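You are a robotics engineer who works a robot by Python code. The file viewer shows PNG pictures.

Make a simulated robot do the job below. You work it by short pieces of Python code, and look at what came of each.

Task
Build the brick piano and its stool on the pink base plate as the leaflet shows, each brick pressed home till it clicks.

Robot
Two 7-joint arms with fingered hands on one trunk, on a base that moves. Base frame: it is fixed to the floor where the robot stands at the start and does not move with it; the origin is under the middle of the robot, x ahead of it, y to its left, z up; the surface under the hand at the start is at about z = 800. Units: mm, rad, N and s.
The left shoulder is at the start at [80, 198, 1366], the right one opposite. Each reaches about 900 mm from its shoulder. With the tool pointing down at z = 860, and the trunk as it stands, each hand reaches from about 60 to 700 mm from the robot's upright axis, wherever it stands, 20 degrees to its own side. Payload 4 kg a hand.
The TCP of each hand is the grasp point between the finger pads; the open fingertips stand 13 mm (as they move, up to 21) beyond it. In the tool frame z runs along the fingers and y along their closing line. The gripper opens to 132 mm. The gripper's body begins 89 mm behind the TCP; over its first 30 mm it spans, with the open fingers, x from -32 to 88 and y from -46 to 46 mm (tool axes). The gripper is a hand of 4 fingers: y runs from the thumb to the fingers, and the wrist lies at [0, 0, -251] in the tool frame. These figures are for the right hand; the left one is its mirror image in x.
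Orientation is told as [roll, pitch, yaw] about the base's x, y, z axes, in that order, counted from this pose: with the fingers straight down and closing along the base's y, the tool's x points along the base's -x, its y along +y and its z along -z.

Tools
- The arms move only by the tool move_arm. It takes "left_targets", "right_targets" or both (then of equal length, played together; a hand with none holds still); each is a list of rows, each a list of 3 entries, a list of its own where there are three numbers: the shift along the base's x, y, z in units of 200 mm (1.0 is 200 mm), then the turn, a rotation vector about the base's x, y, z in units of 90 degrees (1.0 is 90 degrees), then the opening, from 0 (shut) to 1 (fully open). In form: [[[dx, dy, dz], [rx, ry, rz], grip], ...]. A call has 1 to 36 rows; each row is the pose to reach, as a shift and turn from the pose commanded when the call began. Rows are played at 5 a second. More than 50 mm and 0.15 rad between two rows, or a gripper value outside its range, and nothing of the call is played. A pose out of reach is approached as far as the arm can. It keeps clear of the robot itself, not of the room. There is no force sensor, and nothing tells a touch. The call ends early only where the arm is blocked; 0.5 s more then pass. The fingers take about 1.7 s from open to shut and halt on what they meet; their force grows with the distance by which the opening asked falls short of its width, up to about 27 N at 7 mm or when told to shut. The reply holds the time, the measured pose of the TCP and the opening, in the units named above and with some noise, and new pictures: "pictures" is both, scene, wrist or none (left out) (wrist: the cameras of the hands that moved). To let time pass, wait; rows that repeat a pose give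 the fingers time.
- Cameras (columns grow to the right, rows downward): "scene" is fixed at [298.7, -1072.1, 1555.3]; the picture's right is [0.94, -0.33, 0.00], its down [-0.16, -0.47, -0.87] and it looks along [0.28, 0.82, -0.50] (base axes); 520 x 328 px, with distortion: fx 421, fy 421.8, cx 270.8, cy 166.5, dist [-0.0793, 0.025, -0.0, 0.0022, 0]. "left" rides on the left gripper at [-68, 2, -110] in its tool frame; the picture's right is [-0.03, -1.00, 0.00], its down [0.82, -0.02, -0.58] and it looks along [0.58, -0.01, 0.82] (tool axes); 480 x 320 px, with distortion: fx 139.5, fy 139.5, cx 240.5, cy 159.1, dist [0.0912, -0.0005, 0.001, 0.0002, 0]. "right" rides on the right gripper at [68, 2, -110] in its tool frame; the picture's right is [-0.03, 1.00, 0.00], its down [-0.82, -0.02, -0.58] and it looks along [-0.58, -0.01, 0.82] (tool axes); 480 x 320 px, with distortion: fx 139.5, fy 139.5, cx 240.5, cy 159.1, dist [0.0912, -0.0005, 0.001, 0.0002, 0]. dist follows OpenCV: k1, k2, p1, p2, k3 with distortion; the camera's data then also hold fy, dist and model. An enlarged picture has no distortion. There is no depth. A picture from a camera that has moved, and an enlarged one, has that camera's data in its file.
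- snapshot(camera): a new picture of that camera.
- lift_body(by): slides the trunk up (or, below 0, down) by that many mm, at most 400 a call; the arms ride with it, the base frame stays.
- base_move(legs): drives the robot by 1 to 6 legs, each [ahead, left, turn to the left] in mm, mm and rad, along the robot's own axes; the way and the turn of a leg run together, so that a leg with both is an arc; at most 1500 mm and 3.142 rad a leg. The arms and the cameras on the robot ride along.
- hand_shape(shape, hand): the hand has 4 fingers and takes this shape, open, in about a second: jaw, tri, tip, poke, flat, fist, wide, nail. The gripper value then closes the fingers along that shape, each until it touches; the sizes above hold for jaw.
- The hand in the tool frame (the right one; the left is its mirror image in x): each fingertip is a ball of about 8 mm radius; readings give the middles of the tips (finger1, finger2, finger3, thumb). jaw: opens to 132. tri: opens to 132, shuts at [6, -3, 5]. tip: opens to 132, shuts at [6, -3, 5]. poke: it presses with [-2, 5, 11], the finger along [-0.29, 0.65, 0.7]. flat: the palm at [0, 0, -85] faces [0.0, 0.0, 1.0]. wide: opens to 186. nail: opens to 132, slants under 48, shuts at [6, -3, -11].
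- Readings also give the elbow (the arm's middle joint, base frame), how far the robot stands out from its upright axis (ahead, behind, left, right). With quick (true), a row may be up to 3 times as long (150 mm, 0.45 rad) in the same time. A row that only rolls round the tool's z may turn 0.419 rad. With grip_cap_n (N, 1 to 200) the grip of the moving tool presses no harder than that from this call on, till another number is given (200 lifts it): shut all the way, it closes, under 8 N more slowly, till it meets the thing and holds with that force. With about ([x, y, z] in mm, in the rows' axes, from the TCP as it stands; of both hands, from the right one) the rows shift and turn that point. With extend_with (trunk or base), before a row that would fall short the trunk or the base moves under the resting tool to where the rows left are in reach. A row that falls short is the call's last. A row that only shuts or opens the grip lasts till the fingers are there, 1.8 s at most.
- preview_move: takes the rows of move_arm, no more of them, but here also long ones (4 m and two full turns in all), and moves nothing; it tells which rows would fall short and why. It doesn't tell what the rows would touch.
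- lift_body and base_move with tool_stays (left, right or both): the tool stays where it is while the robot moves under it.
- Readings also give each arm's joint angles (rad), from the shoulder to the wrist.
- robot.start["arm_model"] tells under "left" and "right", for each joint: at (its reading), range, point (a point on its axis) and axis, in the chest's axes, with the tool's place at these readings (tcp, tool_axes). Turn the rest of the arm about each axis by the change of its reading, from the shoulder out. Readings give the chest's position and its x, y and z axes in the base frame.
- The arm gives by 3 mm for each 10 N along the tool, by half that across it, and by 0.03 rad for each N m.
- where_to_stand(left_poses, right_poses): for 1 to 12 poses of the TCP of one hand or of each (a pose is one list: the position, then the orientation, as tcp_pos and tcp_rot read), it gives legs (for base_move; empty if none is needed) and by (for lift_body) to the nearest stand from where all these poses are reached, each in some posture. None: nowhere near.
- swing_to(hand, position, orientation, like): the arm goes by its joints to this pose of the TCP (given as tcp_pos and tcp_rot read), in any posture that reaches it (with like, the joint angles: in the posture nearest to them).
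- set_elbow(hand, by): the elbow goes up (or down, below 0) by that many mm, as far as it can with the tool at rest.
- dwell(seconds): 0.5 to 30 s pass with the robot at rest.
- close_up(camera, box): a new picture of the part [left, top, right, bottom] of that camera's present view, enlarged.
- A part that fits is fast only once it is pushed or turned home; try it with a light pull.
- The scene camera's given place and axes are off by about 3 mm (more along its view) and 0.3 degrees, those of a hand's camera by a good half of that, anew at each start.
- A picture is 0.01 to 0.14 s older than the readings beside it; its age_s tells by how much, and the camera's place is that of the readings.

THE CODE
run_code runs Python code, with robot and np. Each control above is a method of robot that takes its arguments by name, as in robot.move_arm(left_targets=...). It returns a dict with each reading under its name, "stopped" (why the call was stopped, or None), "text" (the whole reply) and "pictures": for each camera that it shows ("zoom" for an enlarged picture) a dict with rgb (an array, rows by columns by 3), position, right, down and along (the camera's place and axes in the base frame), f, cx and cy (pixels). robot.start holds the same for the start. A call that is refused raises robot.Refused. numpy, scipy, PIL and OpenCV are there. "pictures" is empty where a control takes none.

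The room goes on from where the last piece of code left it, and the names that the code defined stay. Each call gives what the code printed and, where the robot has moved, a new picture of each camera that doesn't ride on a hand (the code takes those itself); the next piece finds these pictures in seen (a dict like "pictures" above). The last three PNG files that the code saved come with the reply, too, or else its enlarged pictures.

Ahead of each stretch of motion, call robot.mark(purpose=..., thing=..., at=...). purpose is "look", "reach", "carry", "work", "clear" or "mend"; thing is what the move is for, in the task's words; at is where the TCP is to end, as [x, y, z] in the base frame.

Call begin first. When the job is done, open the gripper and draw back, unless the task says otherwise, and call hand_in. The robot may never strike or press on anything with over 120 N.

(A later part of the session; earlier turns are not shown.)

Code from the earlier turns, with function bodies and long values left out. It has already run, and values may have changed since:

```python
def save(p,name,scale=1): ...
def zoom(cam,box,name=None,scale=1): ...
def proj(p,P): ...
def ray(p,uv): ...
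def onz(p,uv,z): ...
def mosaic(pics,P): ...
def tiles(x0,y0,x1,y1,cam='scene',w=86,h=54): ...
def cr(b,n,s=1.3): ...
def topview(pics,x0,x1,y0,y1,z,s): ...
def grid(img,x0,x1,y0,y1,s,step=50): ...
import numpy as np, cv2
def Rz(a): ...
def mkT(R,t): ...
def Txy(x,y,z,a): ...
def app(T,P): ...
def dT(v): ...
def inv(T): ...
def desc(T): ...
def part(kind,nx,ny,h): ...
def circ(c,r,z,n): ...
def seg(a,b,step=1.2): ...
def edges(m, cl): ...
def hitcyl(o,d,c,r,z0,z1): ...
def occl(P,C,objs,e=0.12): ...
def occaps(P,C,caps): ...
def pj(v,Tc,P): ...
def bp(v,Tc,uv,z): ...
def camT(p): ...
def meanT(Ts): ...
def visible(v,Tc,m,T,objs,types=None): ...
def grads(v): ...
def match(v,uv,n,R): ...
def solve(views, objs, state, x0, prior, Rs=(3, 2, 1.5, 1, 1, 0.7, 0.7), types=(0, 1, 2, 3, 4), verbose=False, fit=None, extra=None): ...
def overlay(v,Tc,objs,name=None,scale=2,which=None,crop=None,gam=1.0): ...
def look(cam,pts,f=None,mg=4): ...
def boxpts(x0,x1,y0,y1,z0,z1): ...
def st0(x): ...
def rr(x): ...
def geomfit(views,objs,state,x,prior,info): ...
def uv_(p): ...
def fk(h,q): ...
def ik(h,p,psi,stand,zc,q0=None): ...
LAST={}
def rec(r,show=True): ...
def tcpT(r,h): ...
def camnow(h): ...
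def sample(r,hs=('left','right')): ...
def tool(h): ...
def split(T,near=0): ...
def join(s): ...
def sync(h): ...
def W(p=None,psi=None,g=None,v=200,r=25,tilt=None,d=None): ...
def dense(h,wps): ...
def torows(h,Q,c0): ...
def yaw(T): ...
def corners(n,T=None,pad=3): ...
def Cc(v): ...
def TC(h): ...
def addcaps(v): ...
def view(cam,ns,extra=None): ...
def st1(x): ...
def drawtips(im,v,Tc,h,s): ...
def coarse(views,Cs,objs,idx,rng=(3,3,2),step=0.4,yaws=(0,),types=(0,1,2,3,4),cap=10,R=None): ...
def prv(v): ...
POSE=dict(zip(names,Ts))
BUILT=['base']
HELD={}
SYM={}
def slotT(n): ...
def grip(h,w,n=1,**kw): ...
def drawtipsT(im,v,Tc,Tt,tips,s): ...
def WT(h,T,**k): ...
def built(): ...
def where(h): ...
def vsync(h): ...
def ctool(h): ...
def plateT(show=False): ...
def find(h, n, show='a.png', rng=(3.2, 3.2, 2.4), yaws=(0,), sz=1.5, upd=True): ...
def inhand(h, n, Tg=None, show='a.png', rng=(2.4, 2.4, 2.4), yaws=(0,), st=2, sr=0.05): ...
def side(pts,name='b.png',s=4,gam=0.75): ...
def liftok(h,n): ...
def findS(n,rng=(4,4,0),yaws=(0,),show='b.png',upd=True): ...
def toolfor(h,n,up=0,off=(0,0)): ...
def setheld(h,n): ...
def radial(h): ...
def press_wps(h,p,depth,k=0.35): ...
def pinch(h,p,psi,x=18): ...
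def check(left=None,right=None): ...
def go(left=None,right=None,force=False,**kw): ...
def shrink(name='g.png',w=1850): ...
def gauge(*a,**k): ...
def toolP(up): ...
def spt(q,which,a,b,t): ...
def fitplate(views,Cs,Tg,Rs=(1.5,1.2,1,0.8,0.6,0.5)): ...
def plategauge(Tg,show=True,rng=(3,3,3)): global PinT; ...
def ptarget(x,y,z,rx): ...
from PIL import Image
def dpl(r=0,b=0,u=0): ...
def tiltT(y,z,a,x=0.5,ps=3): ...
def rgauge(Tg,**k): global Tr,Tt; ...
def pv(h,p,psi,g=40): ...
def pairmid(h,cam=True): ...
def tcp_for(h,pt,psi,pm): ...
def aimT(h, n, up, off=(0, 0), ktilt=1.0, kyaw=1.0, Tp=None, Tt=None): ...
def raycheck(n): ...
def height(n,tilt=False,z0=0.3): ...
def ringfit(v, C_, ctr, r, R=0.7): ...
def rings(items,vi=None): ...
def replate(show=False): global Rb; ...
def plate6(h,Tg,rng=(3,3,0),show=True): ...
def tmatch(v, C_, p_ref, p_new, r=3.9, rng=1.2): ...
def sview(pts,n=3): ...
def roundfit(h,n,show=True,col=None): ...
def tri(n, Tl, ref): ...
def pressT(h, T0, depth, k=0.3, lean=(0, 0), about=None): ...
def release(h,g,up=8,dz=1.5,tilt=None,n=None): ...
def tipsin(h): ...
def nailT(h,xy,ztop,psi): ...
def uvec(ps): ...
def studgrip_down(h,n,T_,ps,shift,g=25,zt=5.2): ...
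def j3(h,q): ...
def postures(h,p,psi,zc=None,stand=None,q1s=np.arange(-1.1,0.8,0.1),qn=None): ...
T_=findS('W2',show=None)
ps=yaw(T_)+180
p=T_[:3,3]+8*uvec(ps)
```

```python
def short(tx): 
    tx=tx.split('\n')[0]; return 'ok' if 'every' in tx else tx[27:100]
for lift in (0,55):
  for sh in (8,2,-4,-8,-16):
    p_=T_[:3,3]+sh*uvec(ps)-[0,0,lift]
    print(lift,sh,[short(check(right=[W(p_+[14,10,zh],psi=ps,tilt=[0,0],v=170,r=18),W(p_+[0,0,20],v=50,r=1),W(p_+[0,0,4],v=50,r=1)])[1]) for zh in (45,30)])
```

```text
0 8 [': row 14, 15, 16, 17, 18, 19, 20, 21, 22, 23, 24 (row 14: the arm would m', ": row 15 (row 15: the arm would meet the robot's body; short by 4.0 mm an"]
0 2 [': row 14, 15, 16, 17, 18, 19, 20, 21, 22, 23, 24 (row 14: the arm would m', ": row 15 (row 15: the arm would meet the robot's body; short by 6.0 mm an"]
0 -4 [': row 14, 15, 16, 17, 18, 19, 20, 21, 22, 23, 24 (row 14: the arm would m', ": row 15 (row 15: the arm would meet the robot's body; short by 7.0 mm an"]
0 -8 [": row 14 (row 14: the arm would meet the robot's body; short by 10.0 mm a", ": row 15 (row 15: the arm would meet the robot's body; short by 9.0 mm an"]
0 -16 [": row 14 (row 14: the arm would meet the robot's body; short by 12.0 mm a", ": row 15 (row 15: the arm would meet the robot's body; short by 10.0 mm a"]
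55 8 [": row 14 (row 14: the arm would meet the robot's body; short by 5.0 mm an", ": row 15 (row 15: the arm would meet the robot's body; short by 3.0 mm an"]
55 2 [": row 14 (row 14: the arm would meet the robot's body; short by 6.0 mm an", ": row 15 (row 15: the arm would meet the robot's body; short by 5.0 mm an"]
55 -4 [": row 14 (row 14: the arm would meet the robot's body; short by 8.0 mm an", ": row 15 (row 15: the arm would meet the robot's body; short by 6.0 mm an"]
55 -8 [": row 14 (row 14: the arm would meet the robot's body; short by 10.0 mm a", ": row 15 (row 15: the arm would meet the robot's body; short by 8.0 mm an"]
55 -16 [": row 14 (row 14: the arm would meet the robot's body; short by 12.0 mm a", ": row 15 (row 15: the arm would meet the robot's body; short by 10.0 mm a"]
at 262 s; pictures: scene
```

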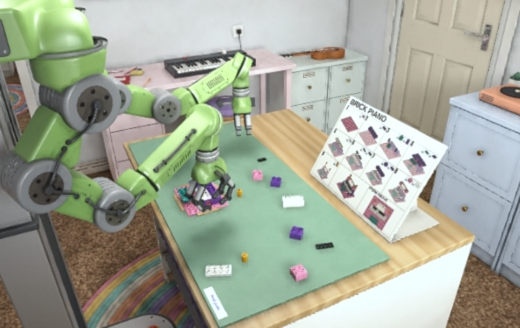

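```python
r=rec(robot.set_elbow(hand='right',by=-45)); print(r['right_joint angles'],r['right_elbow'],r['right_tcp_pos'],r['clock'],[k for k in r if 'elbow' in k])
sync('right')
for sh in (8,-8):
    p_=T_[:3,3]+sh*uvec(ps)
    print(sh,[short(check(right=[W(p_+[4,10,zh],psi=ps,tilt=[0,0],v=170,r=18),W(p_+[0,0,20],v=50,r=1),W(p_+[0,0,4],v=50,r=1)])[1]) for zh in (45,30)])
    print(short(check(right=[W(p_+[4,-25,45],psi=ps,tilt=[0,0],v=170,r=18),W(p_+[0,-25,20],v=50,r=1)])[1]))
```

```text
[-0.405, -0.773, 1.354, 1.426, 2.026, 2.665, -0.953] [202.4, -267.3, 1042.1] [454.6, -115.6, 890.5] 262.8 ['left_elbow', 'right_elbow']
8 [': row 14, 15, 16, 17, 18, 19, 20, 21, 22, 23, 24 (row 14: the arm would m', ": row 16 (row 16: the arm would meet the robot's body; short by 12.0 mm a"]
: row 14, 15, 16, 17, 18, 19, 20, 21, 22, 23, 24 (row 14: the arm would m
-8 [': row 14, 15, 16, 17, 18, 19, 20, 21, 22, 23, 24 (row 14: the arm would m', ": row 15 (row 15: the arm would meet the robot's body; short by 4.0 mm an"]
: row 14, 15, 16, 17, 18, 19, 20, 21, 22, 23, 24 (row 14: the arm would m
at 263 s; pictures: scene
```

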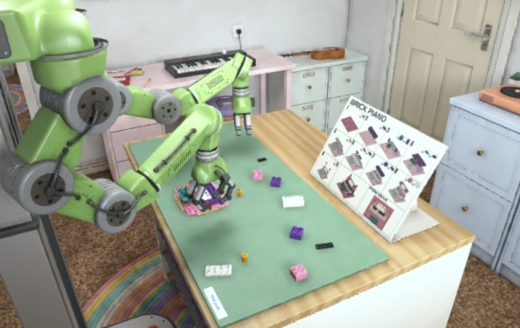

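```python
c0=np.array([92.1,-86.9,0])
for th in (0.06,0.10,0.14,0.18):
    M=Txy(*c0,th)@Txy(*(-c0),0)
    res=[]
    for sh in (8,-8):
        p_=app(M,T_[:3,3]+sh*uvec(ps)); ps_=ps+np.degrees(th)
        res+=[short(check(right=[W(p_+[4,10,zh],psi=ps_,tilt=[0,0],v=170,r=18),W(p_+[0,0,20],v=50,r=1),W(p_+[0,0,4],v=50,r=1)])[1]) for zh in (55,)]
    far=[(n,short(pv(h,app(M,POSE[n][:3,3]+[0,0,dz]),ps2+np.degrees(th)))) for h,n,dz,ps2 in (('right','t3',40,171),('right','slope',60,167),('left','B',60,73),('left','t2',40,189),('left','pb',60,149))]
    print(th,res,far)
```

```text
0.06 [": row 16 (row 16: the arm would meet the robot's body; short by 5.0 mm an", ": row 15 (row 15: the arm would meet the robot's body; short by 4.0 mm an"] [('t3', 'ok'), ('slope', 'ok'), ('B', 'ok'), ('t2', 'ok'), ('pb', 'ok')]
0.1 ['ok', 'ok'] [('t3', 'ok'), ('slope', 'ok'), ('B', 'ok'), ('t2', 'ok'), ('pb', 'ok')]
0.14 ['ok', 'ok'] [('t3', 'ok'), ('slope', 'ok'), ('B', 'ok'), ('t2', 'ok'), ('pb', 'ok')]
0.18 ['ok', 'ok'] [('t3', 'ok'), ('slope', 'ok'), ('B', 'ok'), ('t2', 'ok'), ('pb', 'ok')]
at 263 s; pictures: scene
```

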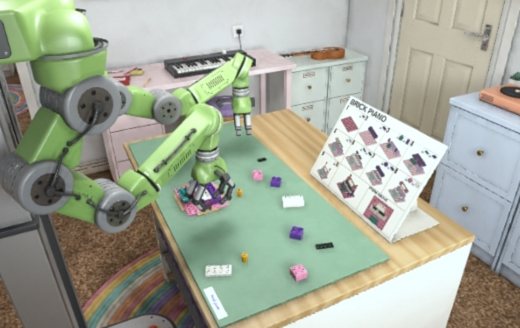

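```python
r=rec(robot.base_move(legs=[[0,0,-0.135]],tool_stays='left')); print(r['robot x, y, heading'],r['right_tcp_pos'],r['left_tcp_pos'],r['left_elbow'])
sync('left'); sync('right')
p=T_[:3,3]+8*uvec(ps)
go(right=[W(p+[0,6,48],psi=ps,tilt=[0,0],v=170,r=18),W(p+[0,0,20],v=50)])
print(LAST['right_joint angles'],j3('right',LAST['right_joint angles']))
TW=find('right','W2')
```

```text
[90.8, -85.3, 0.01] [448.1, -162.9, 889.8] [659.3, 300.7, 890.4] [379.7, 195.2, 1054.4]
right t=267.3 rows 11 at [ 417.77 -289.14  825.85] psi 164.48 tilt [0.12 0.09] | err [-2.37  1.25 -2.13] mm [ 0.12  0.09 -0.24] deg | w 26.8 elbow [108.8, -281.4, 1036.3]
[0.035, -1.0, 1.274, 1.539, 2.311, 2.286, -2.161] [-64. 200.]
 view 0 obj 0 n 399 / 407 med 0.35 px (0.06 mm)
found W2 p=[428.66 -292.09 809.05] rpy=[0.00 0.00 -15.37] vs map [0.8  0.41 1.06] cmd-rep [ 2.37 -1.25  2.13] sd [0.08 0.05 0.19 0.  ] score 0.91
at 267 s; pictures: scene, a.png
```

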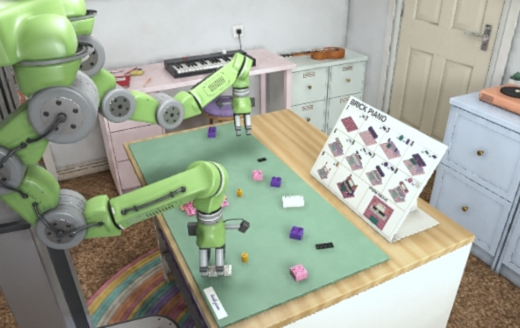

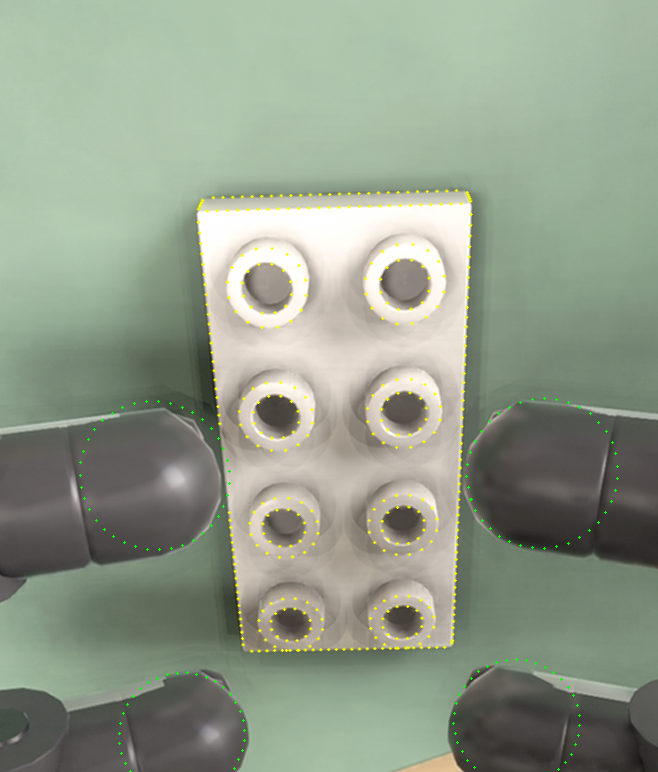

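```python
ps=yaw(TW)+180
studgrip_down('right','W2',TW,ps,8,zt=5.0)
```

```text
right t=268.1 rows 3 at [ 417.32 -287.5   813.99] psi 164.93 tilt [-0.06  0.36] | err [-3.23  2.43 -0.06] mm [-0.06  0.36  0.3 ] deg | w 26.8 elbow [112.2, -281.9, 1029.9]
 view 0 obj 0 n 380 / 384 med 0.36 px (0.05 mm)
held W2 in tool p=[-8.44 0.60 -6.35] rpy=[0.23 -0.05 179.61] sd [0.12 0.08 0.21] [0.48 0.27 0.12] score 0.87
tips in part [[9.7, -20.6, 17.8], [-26.2, -20.8, 17.2], [-26.9, 22.4, 17.9], [9.9, 21.3, 17.2]]
at 268 s; pictures: scene, b.png
```

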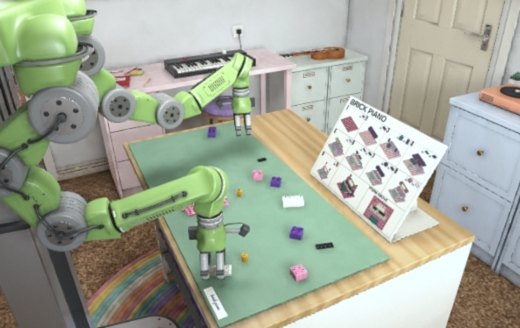

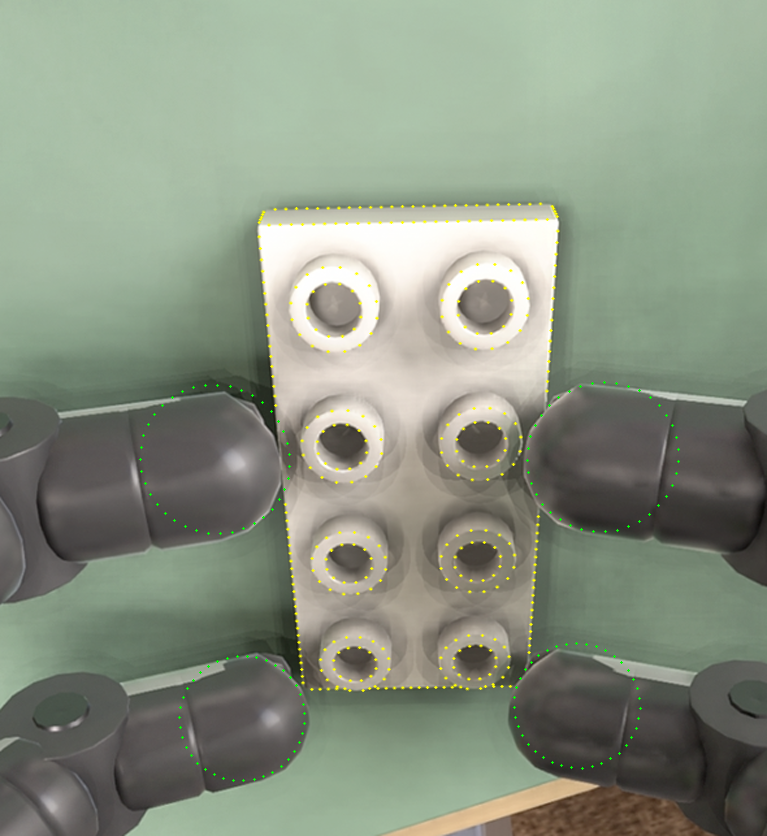

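```python
SYM['W2']=0
go(right=[W(d=[0,0,-1.2],v=10)])
r=grip('right',0,grip_cap_n=5)
robot.mark(purpose='carry',thing='second white 2x4 plate',at=[float(x) for x in toolfor('right','W2',0)[:3,3]])
go(right=[W(d=[0,0,18],v=40)])
T=inhand('right','W2',tool('right')@HELD['right'][1],rng=(2,2,2.4),show='b.png'); tipsin('right')
Tt=toolfor('right','W2',10.5,off=(-1.5,0)); p=Tt[:3,3]; print(desc(Tt))
wp=[W(d=[6,25,45],v=120,r=25),W(p+[3,-25,24],psi=98,v=220,r=18),WT('right',Tt,v=60)]
print(check(right=wp))
```

```text
right t=268.7 rows 1 at [ 418.5  -288.36  812.97] psi 164.94 tilt [-0.03  0.16] | err [-2.05  1.58  0.12] mm [-0.03  0.16  0.31] deg | w 26.8 elbow [112.2, -281.9, 1029.9]
right t=269.5 width 19.8 tips [[18.1, 17.3, -10.5], [-17.8, 17.8, -11.1], [-17.7, -16.8, -9.9], [18.7, -17.6, -11.1]] off [-2.17  1.66  0.53]
right t=270.8 rows 3 at [ 420.27 -287.91  829.  ] psi 165.00 tilt [0.03 0.16] | err [-0.28  2.03 -1.85] mm [0.03 0.16 0.37] deg | w 19.7 elbow [112.9, -281.8, 1033.7]
 view 0 obj 0 n 318 / 331 med 0.34 px (0.05 mm)
held W2 in tool p=[-8.47 -0.65 -5.30] rpy=[0.15 0.02 -179.09] sd [0.12 0.09 0.21] [0.54 0.29 0.14] score 0.73
tips in part [[9.3, -18.1, 15.9], [-26.6, -18.0, 16.4], [-26.2, 18.4, 15.7], [10.5, 16.8, 16.4]]
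p=[441.13 91.45 855.79] rpy=[179.85 -0.02 -82.74]
(True, 'every row is in reach\nright fingertips at the last pose, as now bent (base frame): [[424.0, 72.0, 868.0], [418.0, 107.0, 868.0], [454.0, 112.0, 867.0], [459.0, 75.0, 868.0]]')
at 271 s; pictures: scene, b.png
```

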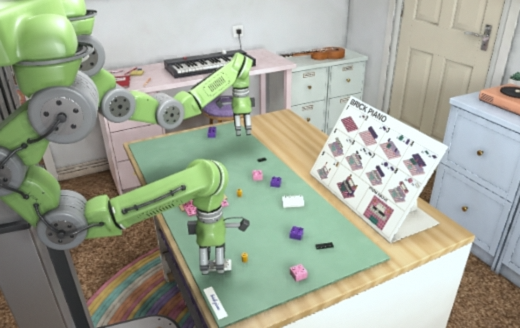

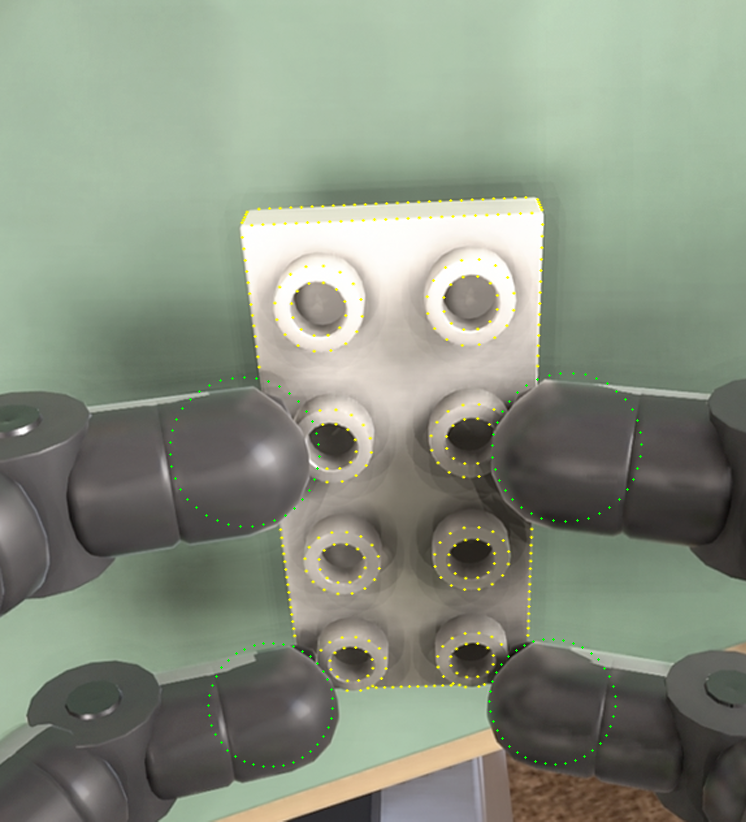

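```python
go(right=wp,left=[W(d=[-15,50,0],v=60)])
E=gauge('right','W2')
```

```text
left t=274.6 rows 14 at [645.16 350.91 890.42] psi 169.65 tilt [-0.14 -0.42] | err [-0.23 -0.09 -0.8 ] mm [-0.04  0.01 -0.1 ] deg | w 20.8 elbow [374.9, 213.1, 1063.6]
right t=274.6 rows 14 at [439.42  92.82 856.83] psi 97.31 tilt [-0.15  0.08] | err [-1.71  1.38  1.04] mm [-0.11 -0.07  0.05] deg | w 19.7 elbow [263.7, -151.8, 1029.8]
GAUGE W2 off slot (right,back,up): p=[-1.06 -1.21 11.03] rpy=[-0.38 -0.25 0.43] sd [0.1  0.09 0.16] [0.51 0.25 0.13] score 0.85
    [('right', 304, 324, 0.04), ('scene', 268, 310, 0.17)] scene shift [ 0.04 -0.09 -0.  ]
    vision - cmd [-1.3  -0.4   0.68] [-0.09  0.04  0.06]
    in tool p=[-8.69 -0.78 -5.47] rpy=[-0.17 -0.15 -178.71]
at 275 s; pictures: scene, g.png
```

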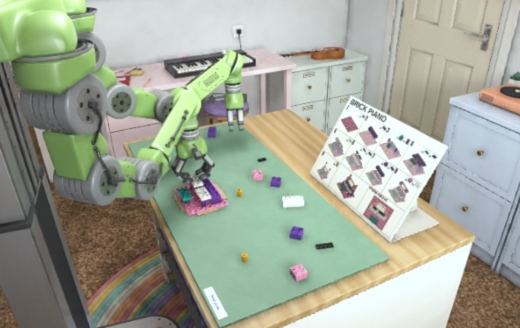

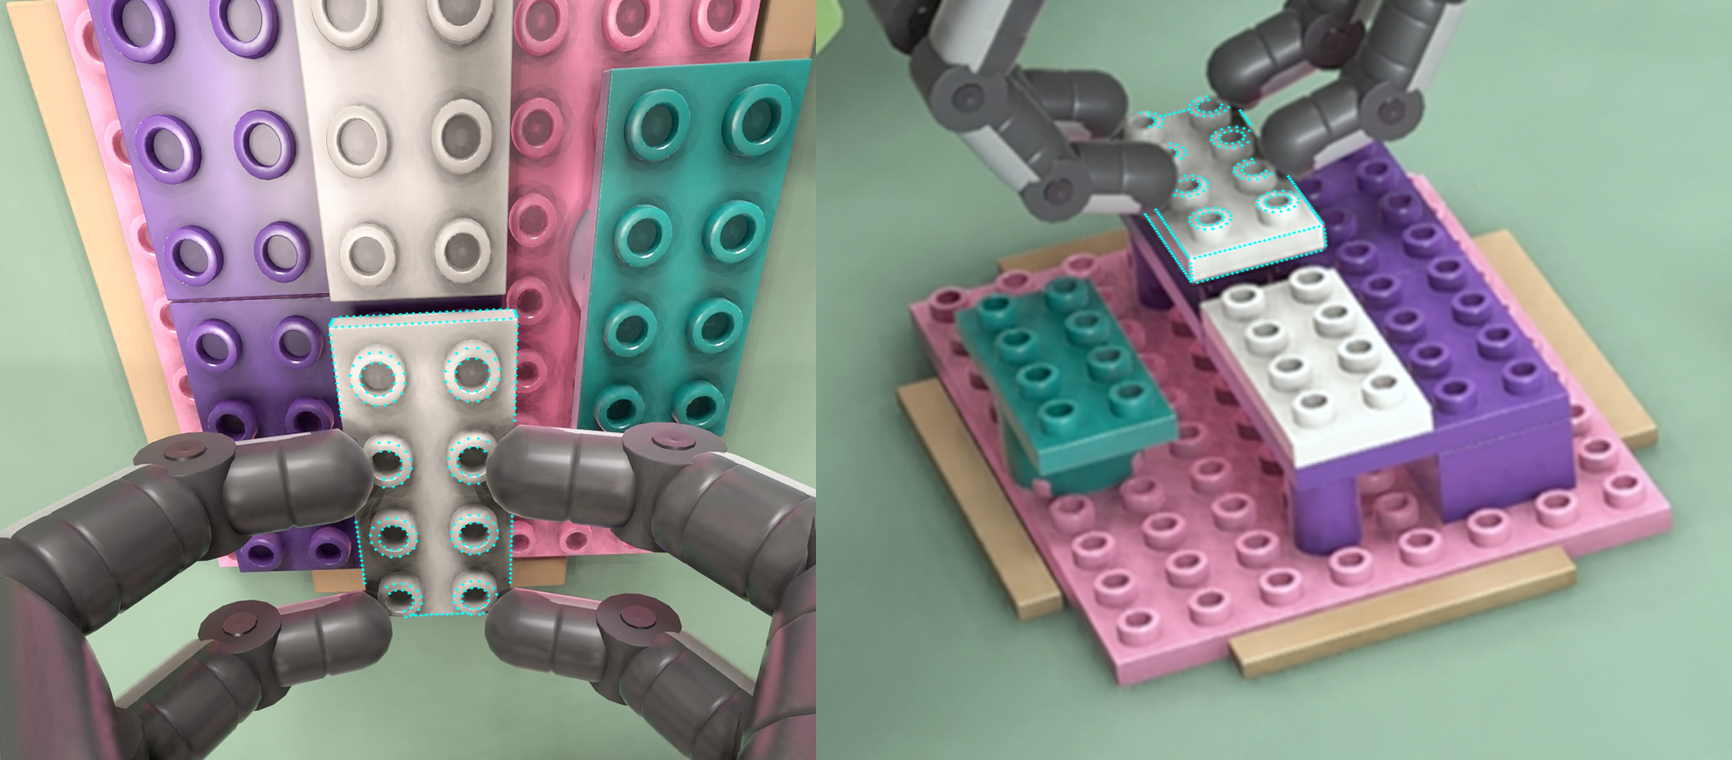

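```python
Tt=aimT('right','W2',5.0,off=(-0.5,-0.2),ktilt=0.7)
go(right=[WT('right',Tt,v=20)])
E=gauge('right','W2',show=False); Image.new('RGB',(8,8)).save('n.png')
```

```text
right t=275.3 rows 2 at [439.84  91.79 850.84] psi 97.22 tilt [-0.07  0.13] | err [-1.11  1.17  0.37] mm [-0.15  0.17  0.33] deg | w 19.7 elbow [264.1, -150.9, 1028.4]
GAUGE W2 off slot (right,back,up): p=[0.28 -0.68 5.55] rpy=[-0.28 -0.30 0.35] sd [0.11 0.09 0.17] [0.51 0.26 0.13] score 0.88
    [('right', 310, 322, 0.05), ('scene', 238, 281, 0.18)] scene shift [ 0.03 -0.01 -0.  ]
    vision - cmd [-0.41 -0.76  0.43] [-0.24  0.3   0.39]
    in tool p=[-8.76 -0.79 -5.37] rpy=[-0.01 -0.18 -178.76]
at 275 s; pictures: scene, n.png
```

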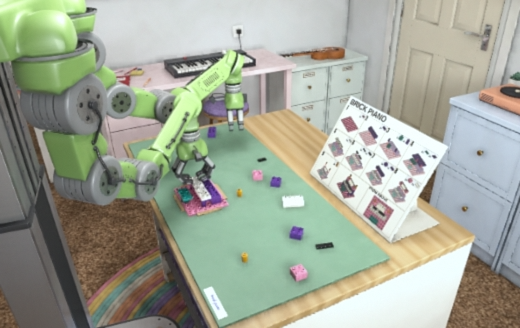

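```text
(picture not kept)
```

```python
Tt=aimT('right','W2',2.3,off=(-0.25,0.15),ktilt=0.7)
go(right=[WT('right',Tt,v=15)])
E=gauge('right','W2',store=False)
```

```text
right t=276.0 rows 2 at [441.75  92.96 849.14] psi 96.84 tilt [0.37 0.04] | err [0.43 2.46 1.47] mm [ 0.29 -0.05 -0.09] deg | w 19.7 elbow [262.9, -154.8, 1023.1]
GAUGE W2 off slot (right,back,up): p=[-0.13 0.08 3.37] rpy=[-0.11 0.01 -0.09] sd [0.11 0.09 0.17] [0.5  0.25 0.13] score 0.90
    [('right', 288, 308, 0.04), ('scene', 250, 299, 0.13)] scene shift [ 0.04  0.01 -0.01]
    vision - cmd [-0.02 -0.17  0.99] [ 0.18  0.03 -0.18]
    in tool p=[-8.74 -0.79 -5.26] rpy=[-0.03 -0.27 -178.67]
at 276 s; pictures: scene, g.png
```

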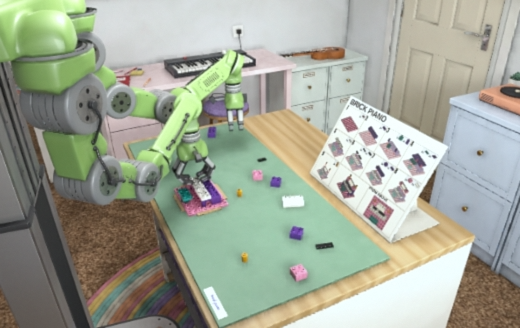

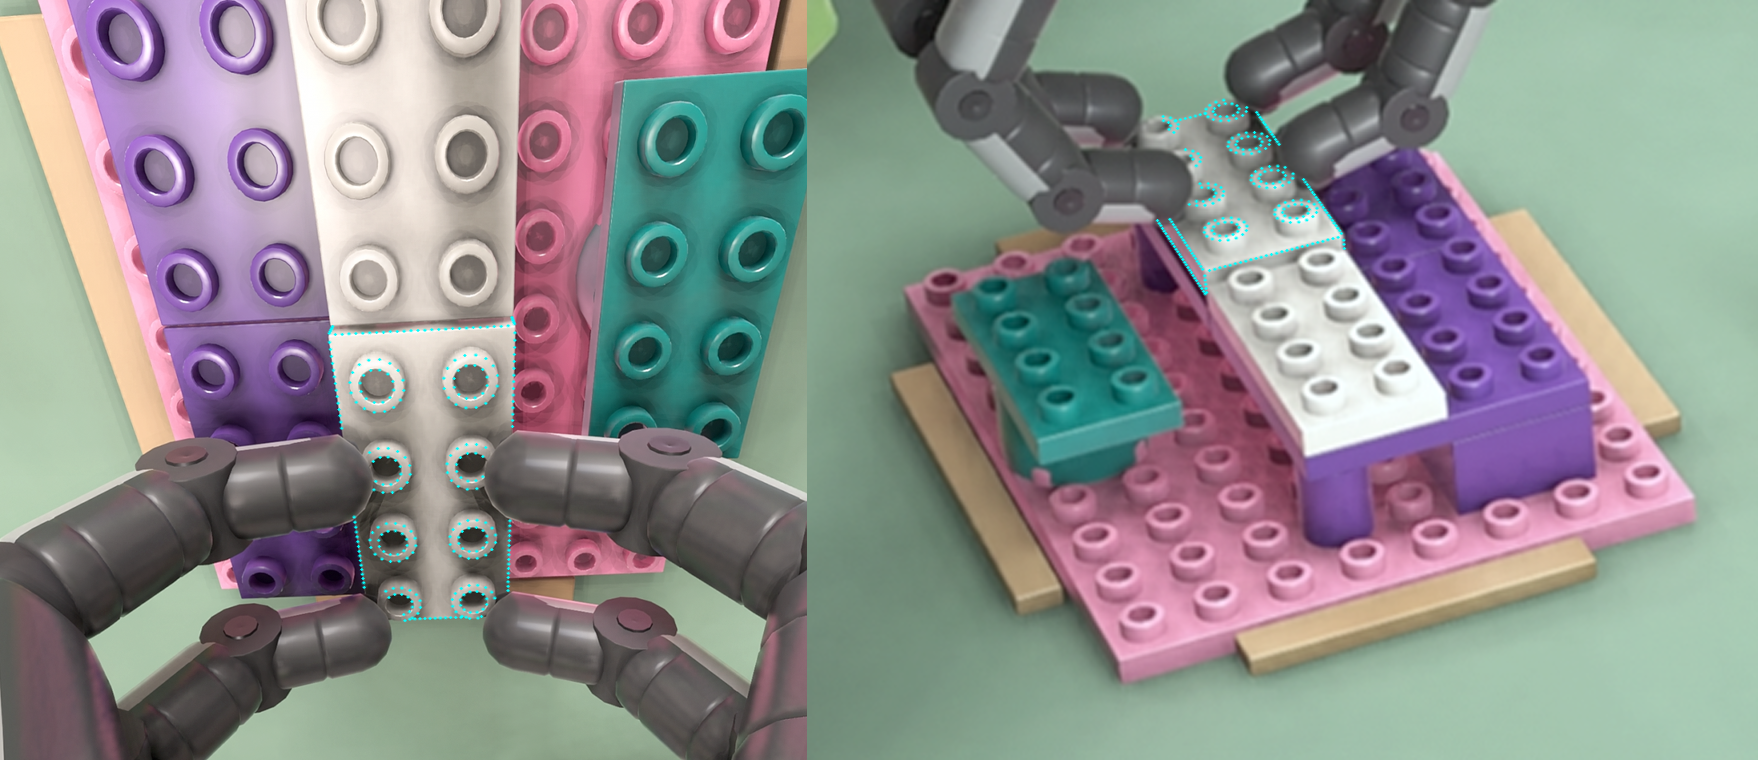

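```python
T0=ctool('right')
robot.mark(purpose='work',thing='second white 2x4 plate',at=[float(x) for x in toolfor('right','W2',0)[:3,3]])
go(right=[WT('right',pressT('right',T0,17.5,k=0.3,lean=(2.0,0)),v=25)])
E=gauge('right','W2',Tg=slotT('W2')@Txy(0,0,0.8,0),rng=(1.2,1.2,2),store=False); tipsin('right')
```

```text
right t=277.1 rows 4 at [440.    92.22 841.51] psi 96.56 tilt [ 2.56 -0.54] | err [ 1.63  6.06 11.34] mm [ 0.5  -0.92 -0.38] deg | w 22.8 elbow [261.6, -162.8, 1018.5]
GAUGE W2 off slot (right,back,up): p=[-0.09 0.07 -0.18] rpy=[0.23 0.09 -0.16] sd [0.14 0.09 0.19] [0.48 0.26 0.13] score 0.87
    [('right', 279, 291, 0.05), ('scene', 223, 273, 0.2)] scene shift [ 0.    0.05 -0.  ]
    vision - cmd [ 3.02  4.31 12.41] [ 0.49 -0.73 -0.33]
    in tool p=[-8.98 -0.66 -2.40] rpy=[-0.48 -2.38 -178.57]
tips in part [[10.0, -19.0, 15.5], [-26.7, -17.9, 14.5], [-25.7, 17.5, 14.3], [10.5, 17.9, 15.4]]
at 277 s; pictures: scene, g.png
```

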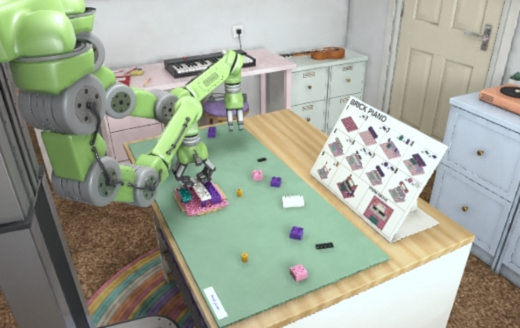

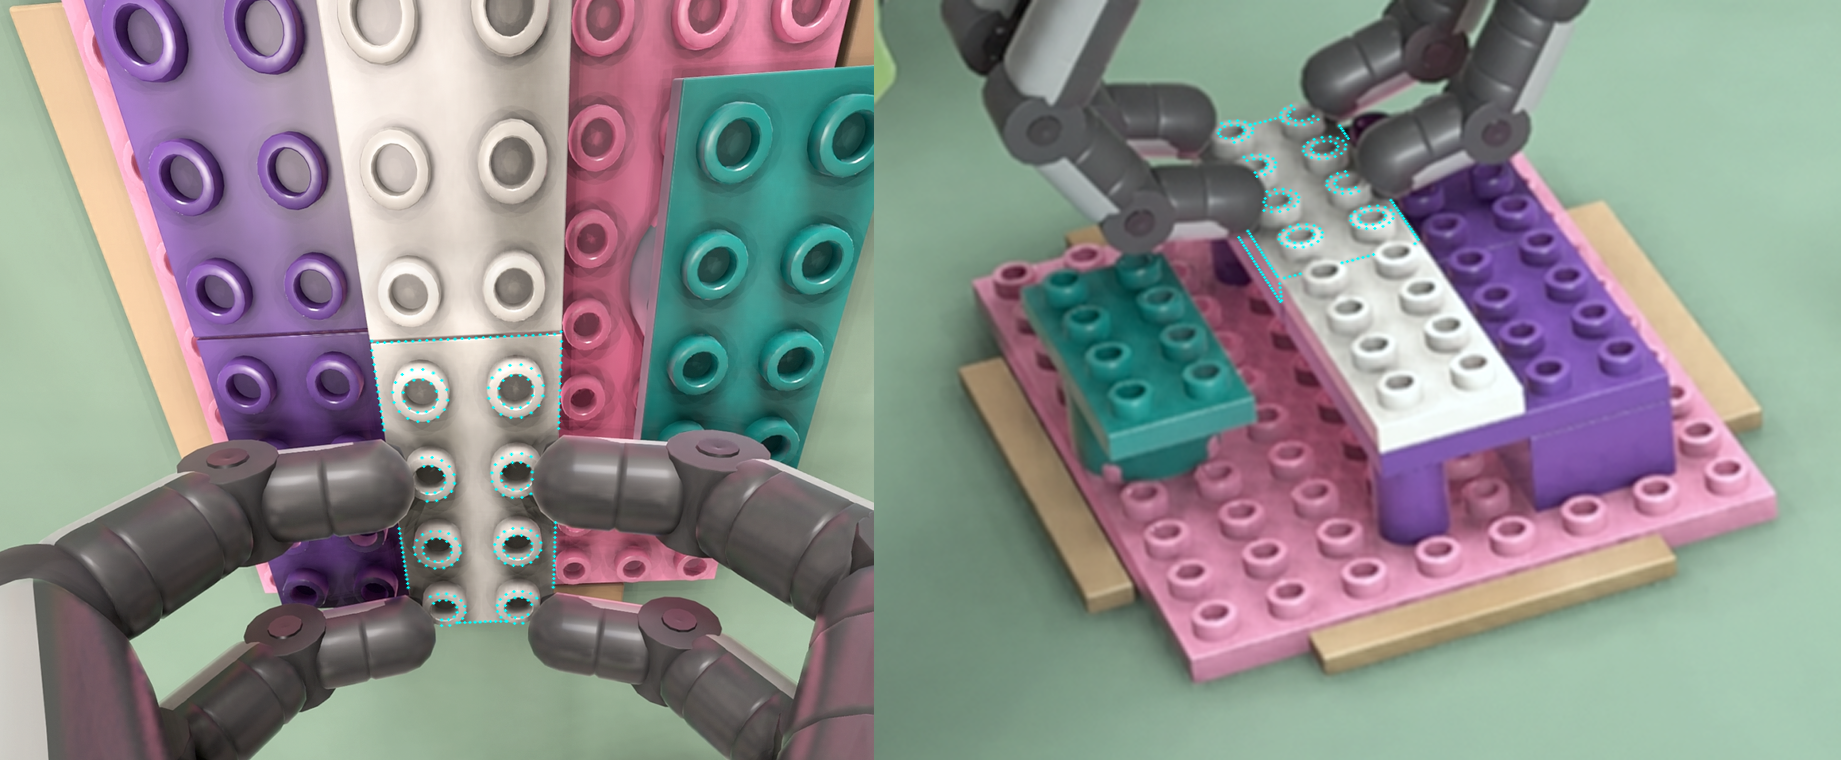

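```python
robot.mark(purpose='clear',thing='second white 2x4 plate',at=[float(x) for x in tool('right')[:3,3]+[0,0,12]])
release('right',28,up=10,dz=2.4)
HELD['right']=None
replate()
E=gauge('right','W2',Tg=slotT('W2'),rng=(1.2,1.2,1.6),store=False,show=False)
BUILT.append('W2')
z=zoom('scene',[318,135,405,190]); Image.fromarray(z['rgb']).resize((1300,820),Image.LANCZOS).save('a.png')
z=zoom('scene',[345,165,432,232]); Image.fromarray(z['rgb']).resize((z['rgb'].shape[1]*5//2,z['rgb'].shape[0]*5//2),Image.LANCZOS).save('b.png')
```

```text
vision - cmd [ 3.02  4.31 12.41] [ 0.49 -0.73 -0.33]
right t=278.0 rows 2 at [441.03  92.49 843.78] psi 96.47 tilt [ 2.7  -0.55] | err [-0.35  2.01 -1.2 ] mm [ 0.15 -0.2  -0.47] deg | w 20.4 elbow [260.8, -163.6, 1017.2]
[[17.2, 20.7, -11.6], [-18.1, 22.4, -10.1], [-18.3, -20.8, -8.9], [19.6, -21.2, -12.3]]
right t=280.3 rows 2 at [441.58  91.69 853.69] psi 96.46 tilt [ 2.86 -0.52] | err [ 0.19  1.21 -1.29] mm [ 0.32 -0.17 -0.48] deg | w 27.7 elbow [262.7, -163.3, 1018.9]
plate moved [0.04 0.02] deg -0.00 score 0.85 vs home p=[0.72 1.06 0.00] rpy=[0.00 0.00 0.00]
GAUGE W2 off slot (right,back,up): p=[-0.08 0.07 -0.06] rpy=[0.09 0.04 -0.11] sd [0.13 0.07 0.18] [0.44 0.25 0.12] score 0.87
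    [('right', 363, 379, 0.05), ('scene', 281, 352, 0.13)] scene shift [ 0.04  0.04 -0.01]
    vision - cmd [ 0.4  -0.05 -0.65] [ 0.29 -0.13 -0.39]
    in tool p=[-9.45 -0.15 -13.98] rpy=[-0.79 -2.70 -178.47]
at 280 s; pictures: scene, a.png, b.png
```

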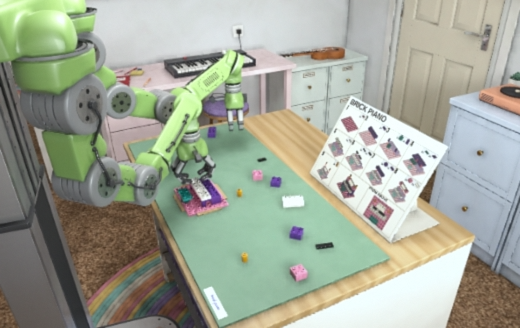

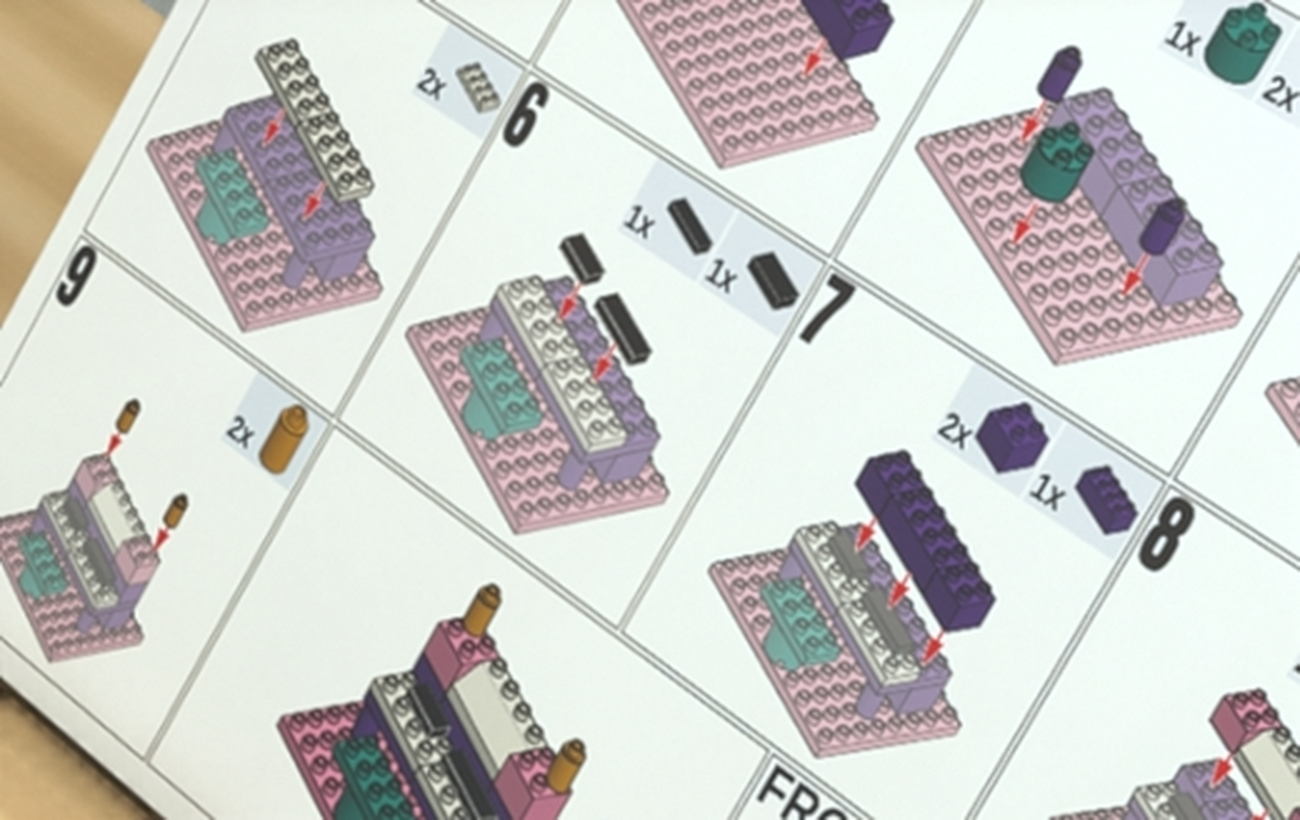

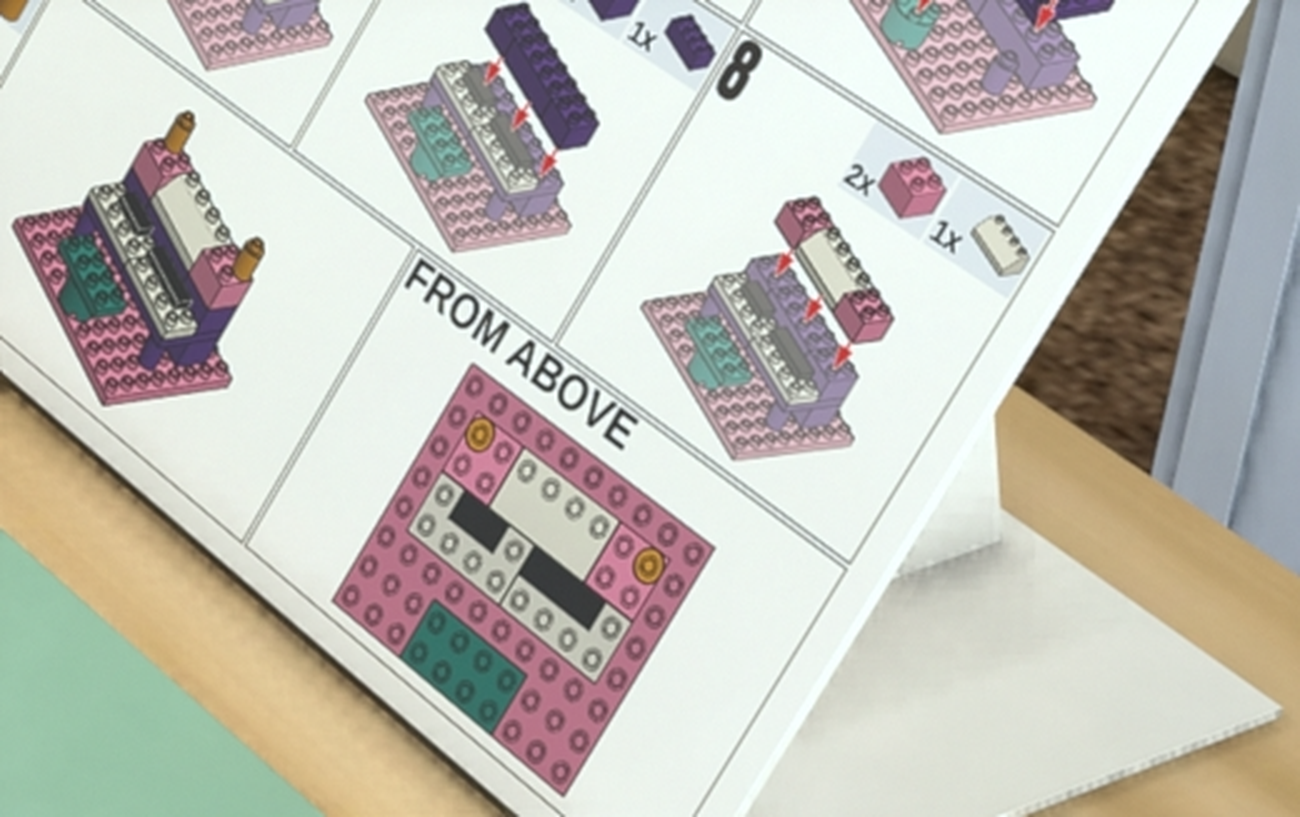

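```python
T2=findS('t2',show=None); T3=findS('t3',show=None)
ps2=yaw(T2)+180; ps3=yaw(T3)+180
p2=pinch('left',T2[:3,3],ps2); p3=T3[:3,3].copy(); print(p2,ps2,p3,ps3)
robot.mark(purpose='reach',thing='black tiles (1x2 left hand, 1x3 right hand)',at=[float(x) for x in p2+[0,0,1.3]])
wr=[W(d=[8,-8,32],tilt=[0,0],v=100,r=20),W(p3+[-8,8,55],psi=ps3,g=18,v=260,r=22),W(p3+[0,0,17],v=60)]
wl=[W(p2+[-5,8,50],psi=ps2,tilt=[0,0],g=18,v=130,r=20),W(p2+[0,0,17],v=50)]
print(check(wl,wr))
go(wl,wr)
F2=find('left','t2',show='a.png'); F3=find('right','t3',show='b.png')
```

```text
view 0 obj 0 n 121 / 129 med 0.29 px (0.18 mm)
scene t2 p=[708.23 218.97 807.99] rpy=[0.00 0.00 9.17] moved [ 0.13 -0.05] score 0.97
 view 0 obj 0 n 164 / 168 med 0.62 px (0.28 mm)
scene t3 p=[719.14 -293.09 807.99] rpy=[0.00 0.00 -8.41] moved [-0.16 -0.03] score 0.97
[725.99607298 221.83727828 807.98522276] 189.16930285081747 [ 719.13747698 -293.08845792  807.98522276] 171.59420426691773
(True, 'every row is in reach\nleft fingertips at the last pose, as now bent (base frame): [[710.0, 201.0, 836.0], [745.0, 206.0, 836.0], [740.0, 242.0, 836.0], [704.0, 236.0, 836.0]]\nright fingertips at the last pose, as now bent (base frame): [[733.0, -316.0, 836.0], [697.0, -311.0, 835.0], [704.0, -267.0, 835.0], [740.0, -273.0, 836.0]]')
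left t=284.4 rows 15 at [726.94 219.25 825.37] psi 188.78 tilt [-0.19  0.33] | err [ 0.94 -2.59  0.38] mm [-0.19  0.33 -0.39] deg | w 19.2 elbow [422.6, 161.3, 1067.1]
right t=284.4 rows 15 at [ 718.46 -291.18  824.6 ] psi 171.17 tilt [0.29 0.46] | err [-0.67  1.91 -0.38] mm [ 0.29  0.46 -0.42] deg | w 18.3 elbow [409.1, -287.3, 1096.6]
 view 0 obj 0 n 101 / 102 med 0.36 px (0.06 mm)
found t2 p=[707.81 220.97 806.49] rpy=[0.00 0.00 9.12] vs map [-0.42  2.   -1.49] cmd-rep [-0.94  2.59 -0.38] sd [0.23 0.09 0.67 0.01] score 0.88
 view 0 obj 0 n 126 / 127 med 0.25 px (0.05 mm)
found t3 p=[717.38 -293.15 807.28] rpy=[0.00 0.00 -8.43] vs map [-1.76 -0.06 -0.7 ] cmd-rep [ 0.67 -1.91  0.38] sd [0.28 0.08 0.51 0.  ] score 0.86
at 284 s; pictures: scene, a.png, b.png
```

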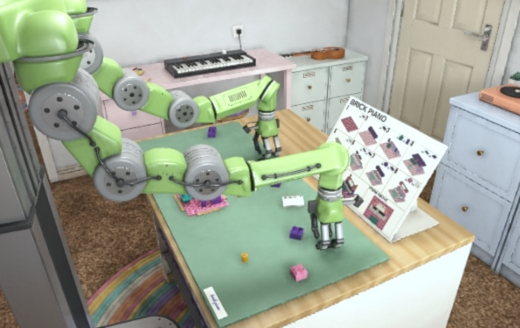

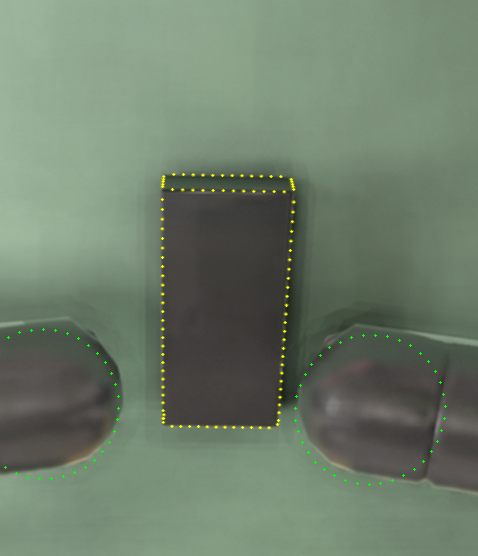

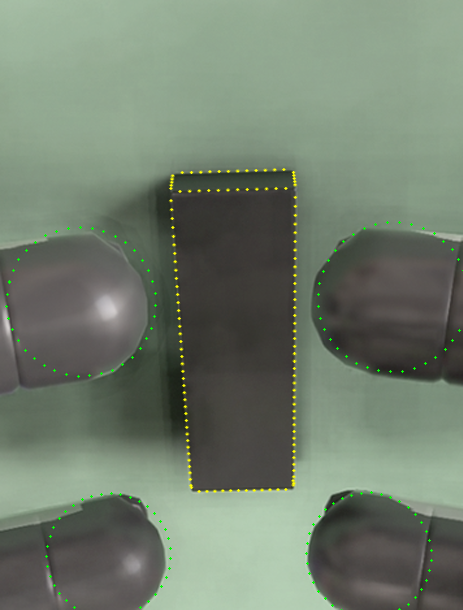

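```python
ps2=yaw(F2)+180; ps3=yaw(F3)+180
q2=pinch('left',F2[:3,3],ps2)-0.3*radial('left'); q2[2]=807.2+1.6
q3=F3[:3,3]-0.3*radial('right'); q3[2]=807.9+1.6
go(left=[W(q2+[0,0,8],psi=ps2,tilt=[0,0],v=30,r=1),W(q2,v=20)],right=[W(q3+[0,0,8],psi=ps3,tilt=[0,0],v=30,r=1),W(q3,v=20)])
T=inhand('left','t2',F2,rng=(2.4,2.4,2.4),show='a.png',sr=0.01); tipsin('left')
T=inhand('right','t3',F3,rng=(2.4,2.4,2.4),show='b.png',sr=0.01); tipsin('right')
def zrep(h,n=6):
    return np.round(np.mean([robot.snapshot(camera=h).get(h+'_tcp_pos',[np.nan]*3) for i in range(n)],0),2)
print(np.round(tool('left')[:3,3],2),np.round(tool('right')[:3,3],2))
```

```text
left t=285.7 rows 4 at [726.11 224.72 809.76] psi 189.40 tilt [ 0.3  -0.25] | err [0.82 0.95 0.96] mm [ 0.3  -0.25  0.28] deg | w 19.2 elbow [416.3, 160.5, 1061.9]
right t=285.7 rows 4 at [ 717.69 -291.4   810.47] psi 171.65 tilt [0.1  0.12] | err [0.62 1.73 0.97] mm [0.1  0.12 0.08] deg | w 18.3 elbow [407.1, -287.5, 1089.1]
 view 0 obj 0 n 100 / 101 med 0.47 px (0.07 mm)
held t2 in tool p=[18.67 0.94 -2.48] rpy=[-0.03 0.16 179.94] sd [0.24 0.08 0.53] [0.56 0.51 0.34] score 0.91
tips in part [[1.3, -17.0, 13.4], [36.1, -16.1, 13.5], [36.5, 18.9, 13.1], [1.1, 18.2, 13.4]]
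 view 0 obj 0 n 124 / 126 med 0.31 px (0.05 mm)
held t3 in tool p=[-0.47 0.06 -2.08] rpy=[-0.02 -0.00 179.94] sd [0.3  0.08 0.5 ] [0.55 0.46 0.22] score 0.86
tips in part [[17.6, -17.3, 13.2], [-19.3, -16.8, 13.2], [-19.1, 16.9, 12.6], [17.9, 16.4, 13.3]]
[726.11 224.72 809.76] [ 717.69 -291.4   810.47]
at 286 s; pictures: scene, a.png, b.png
```

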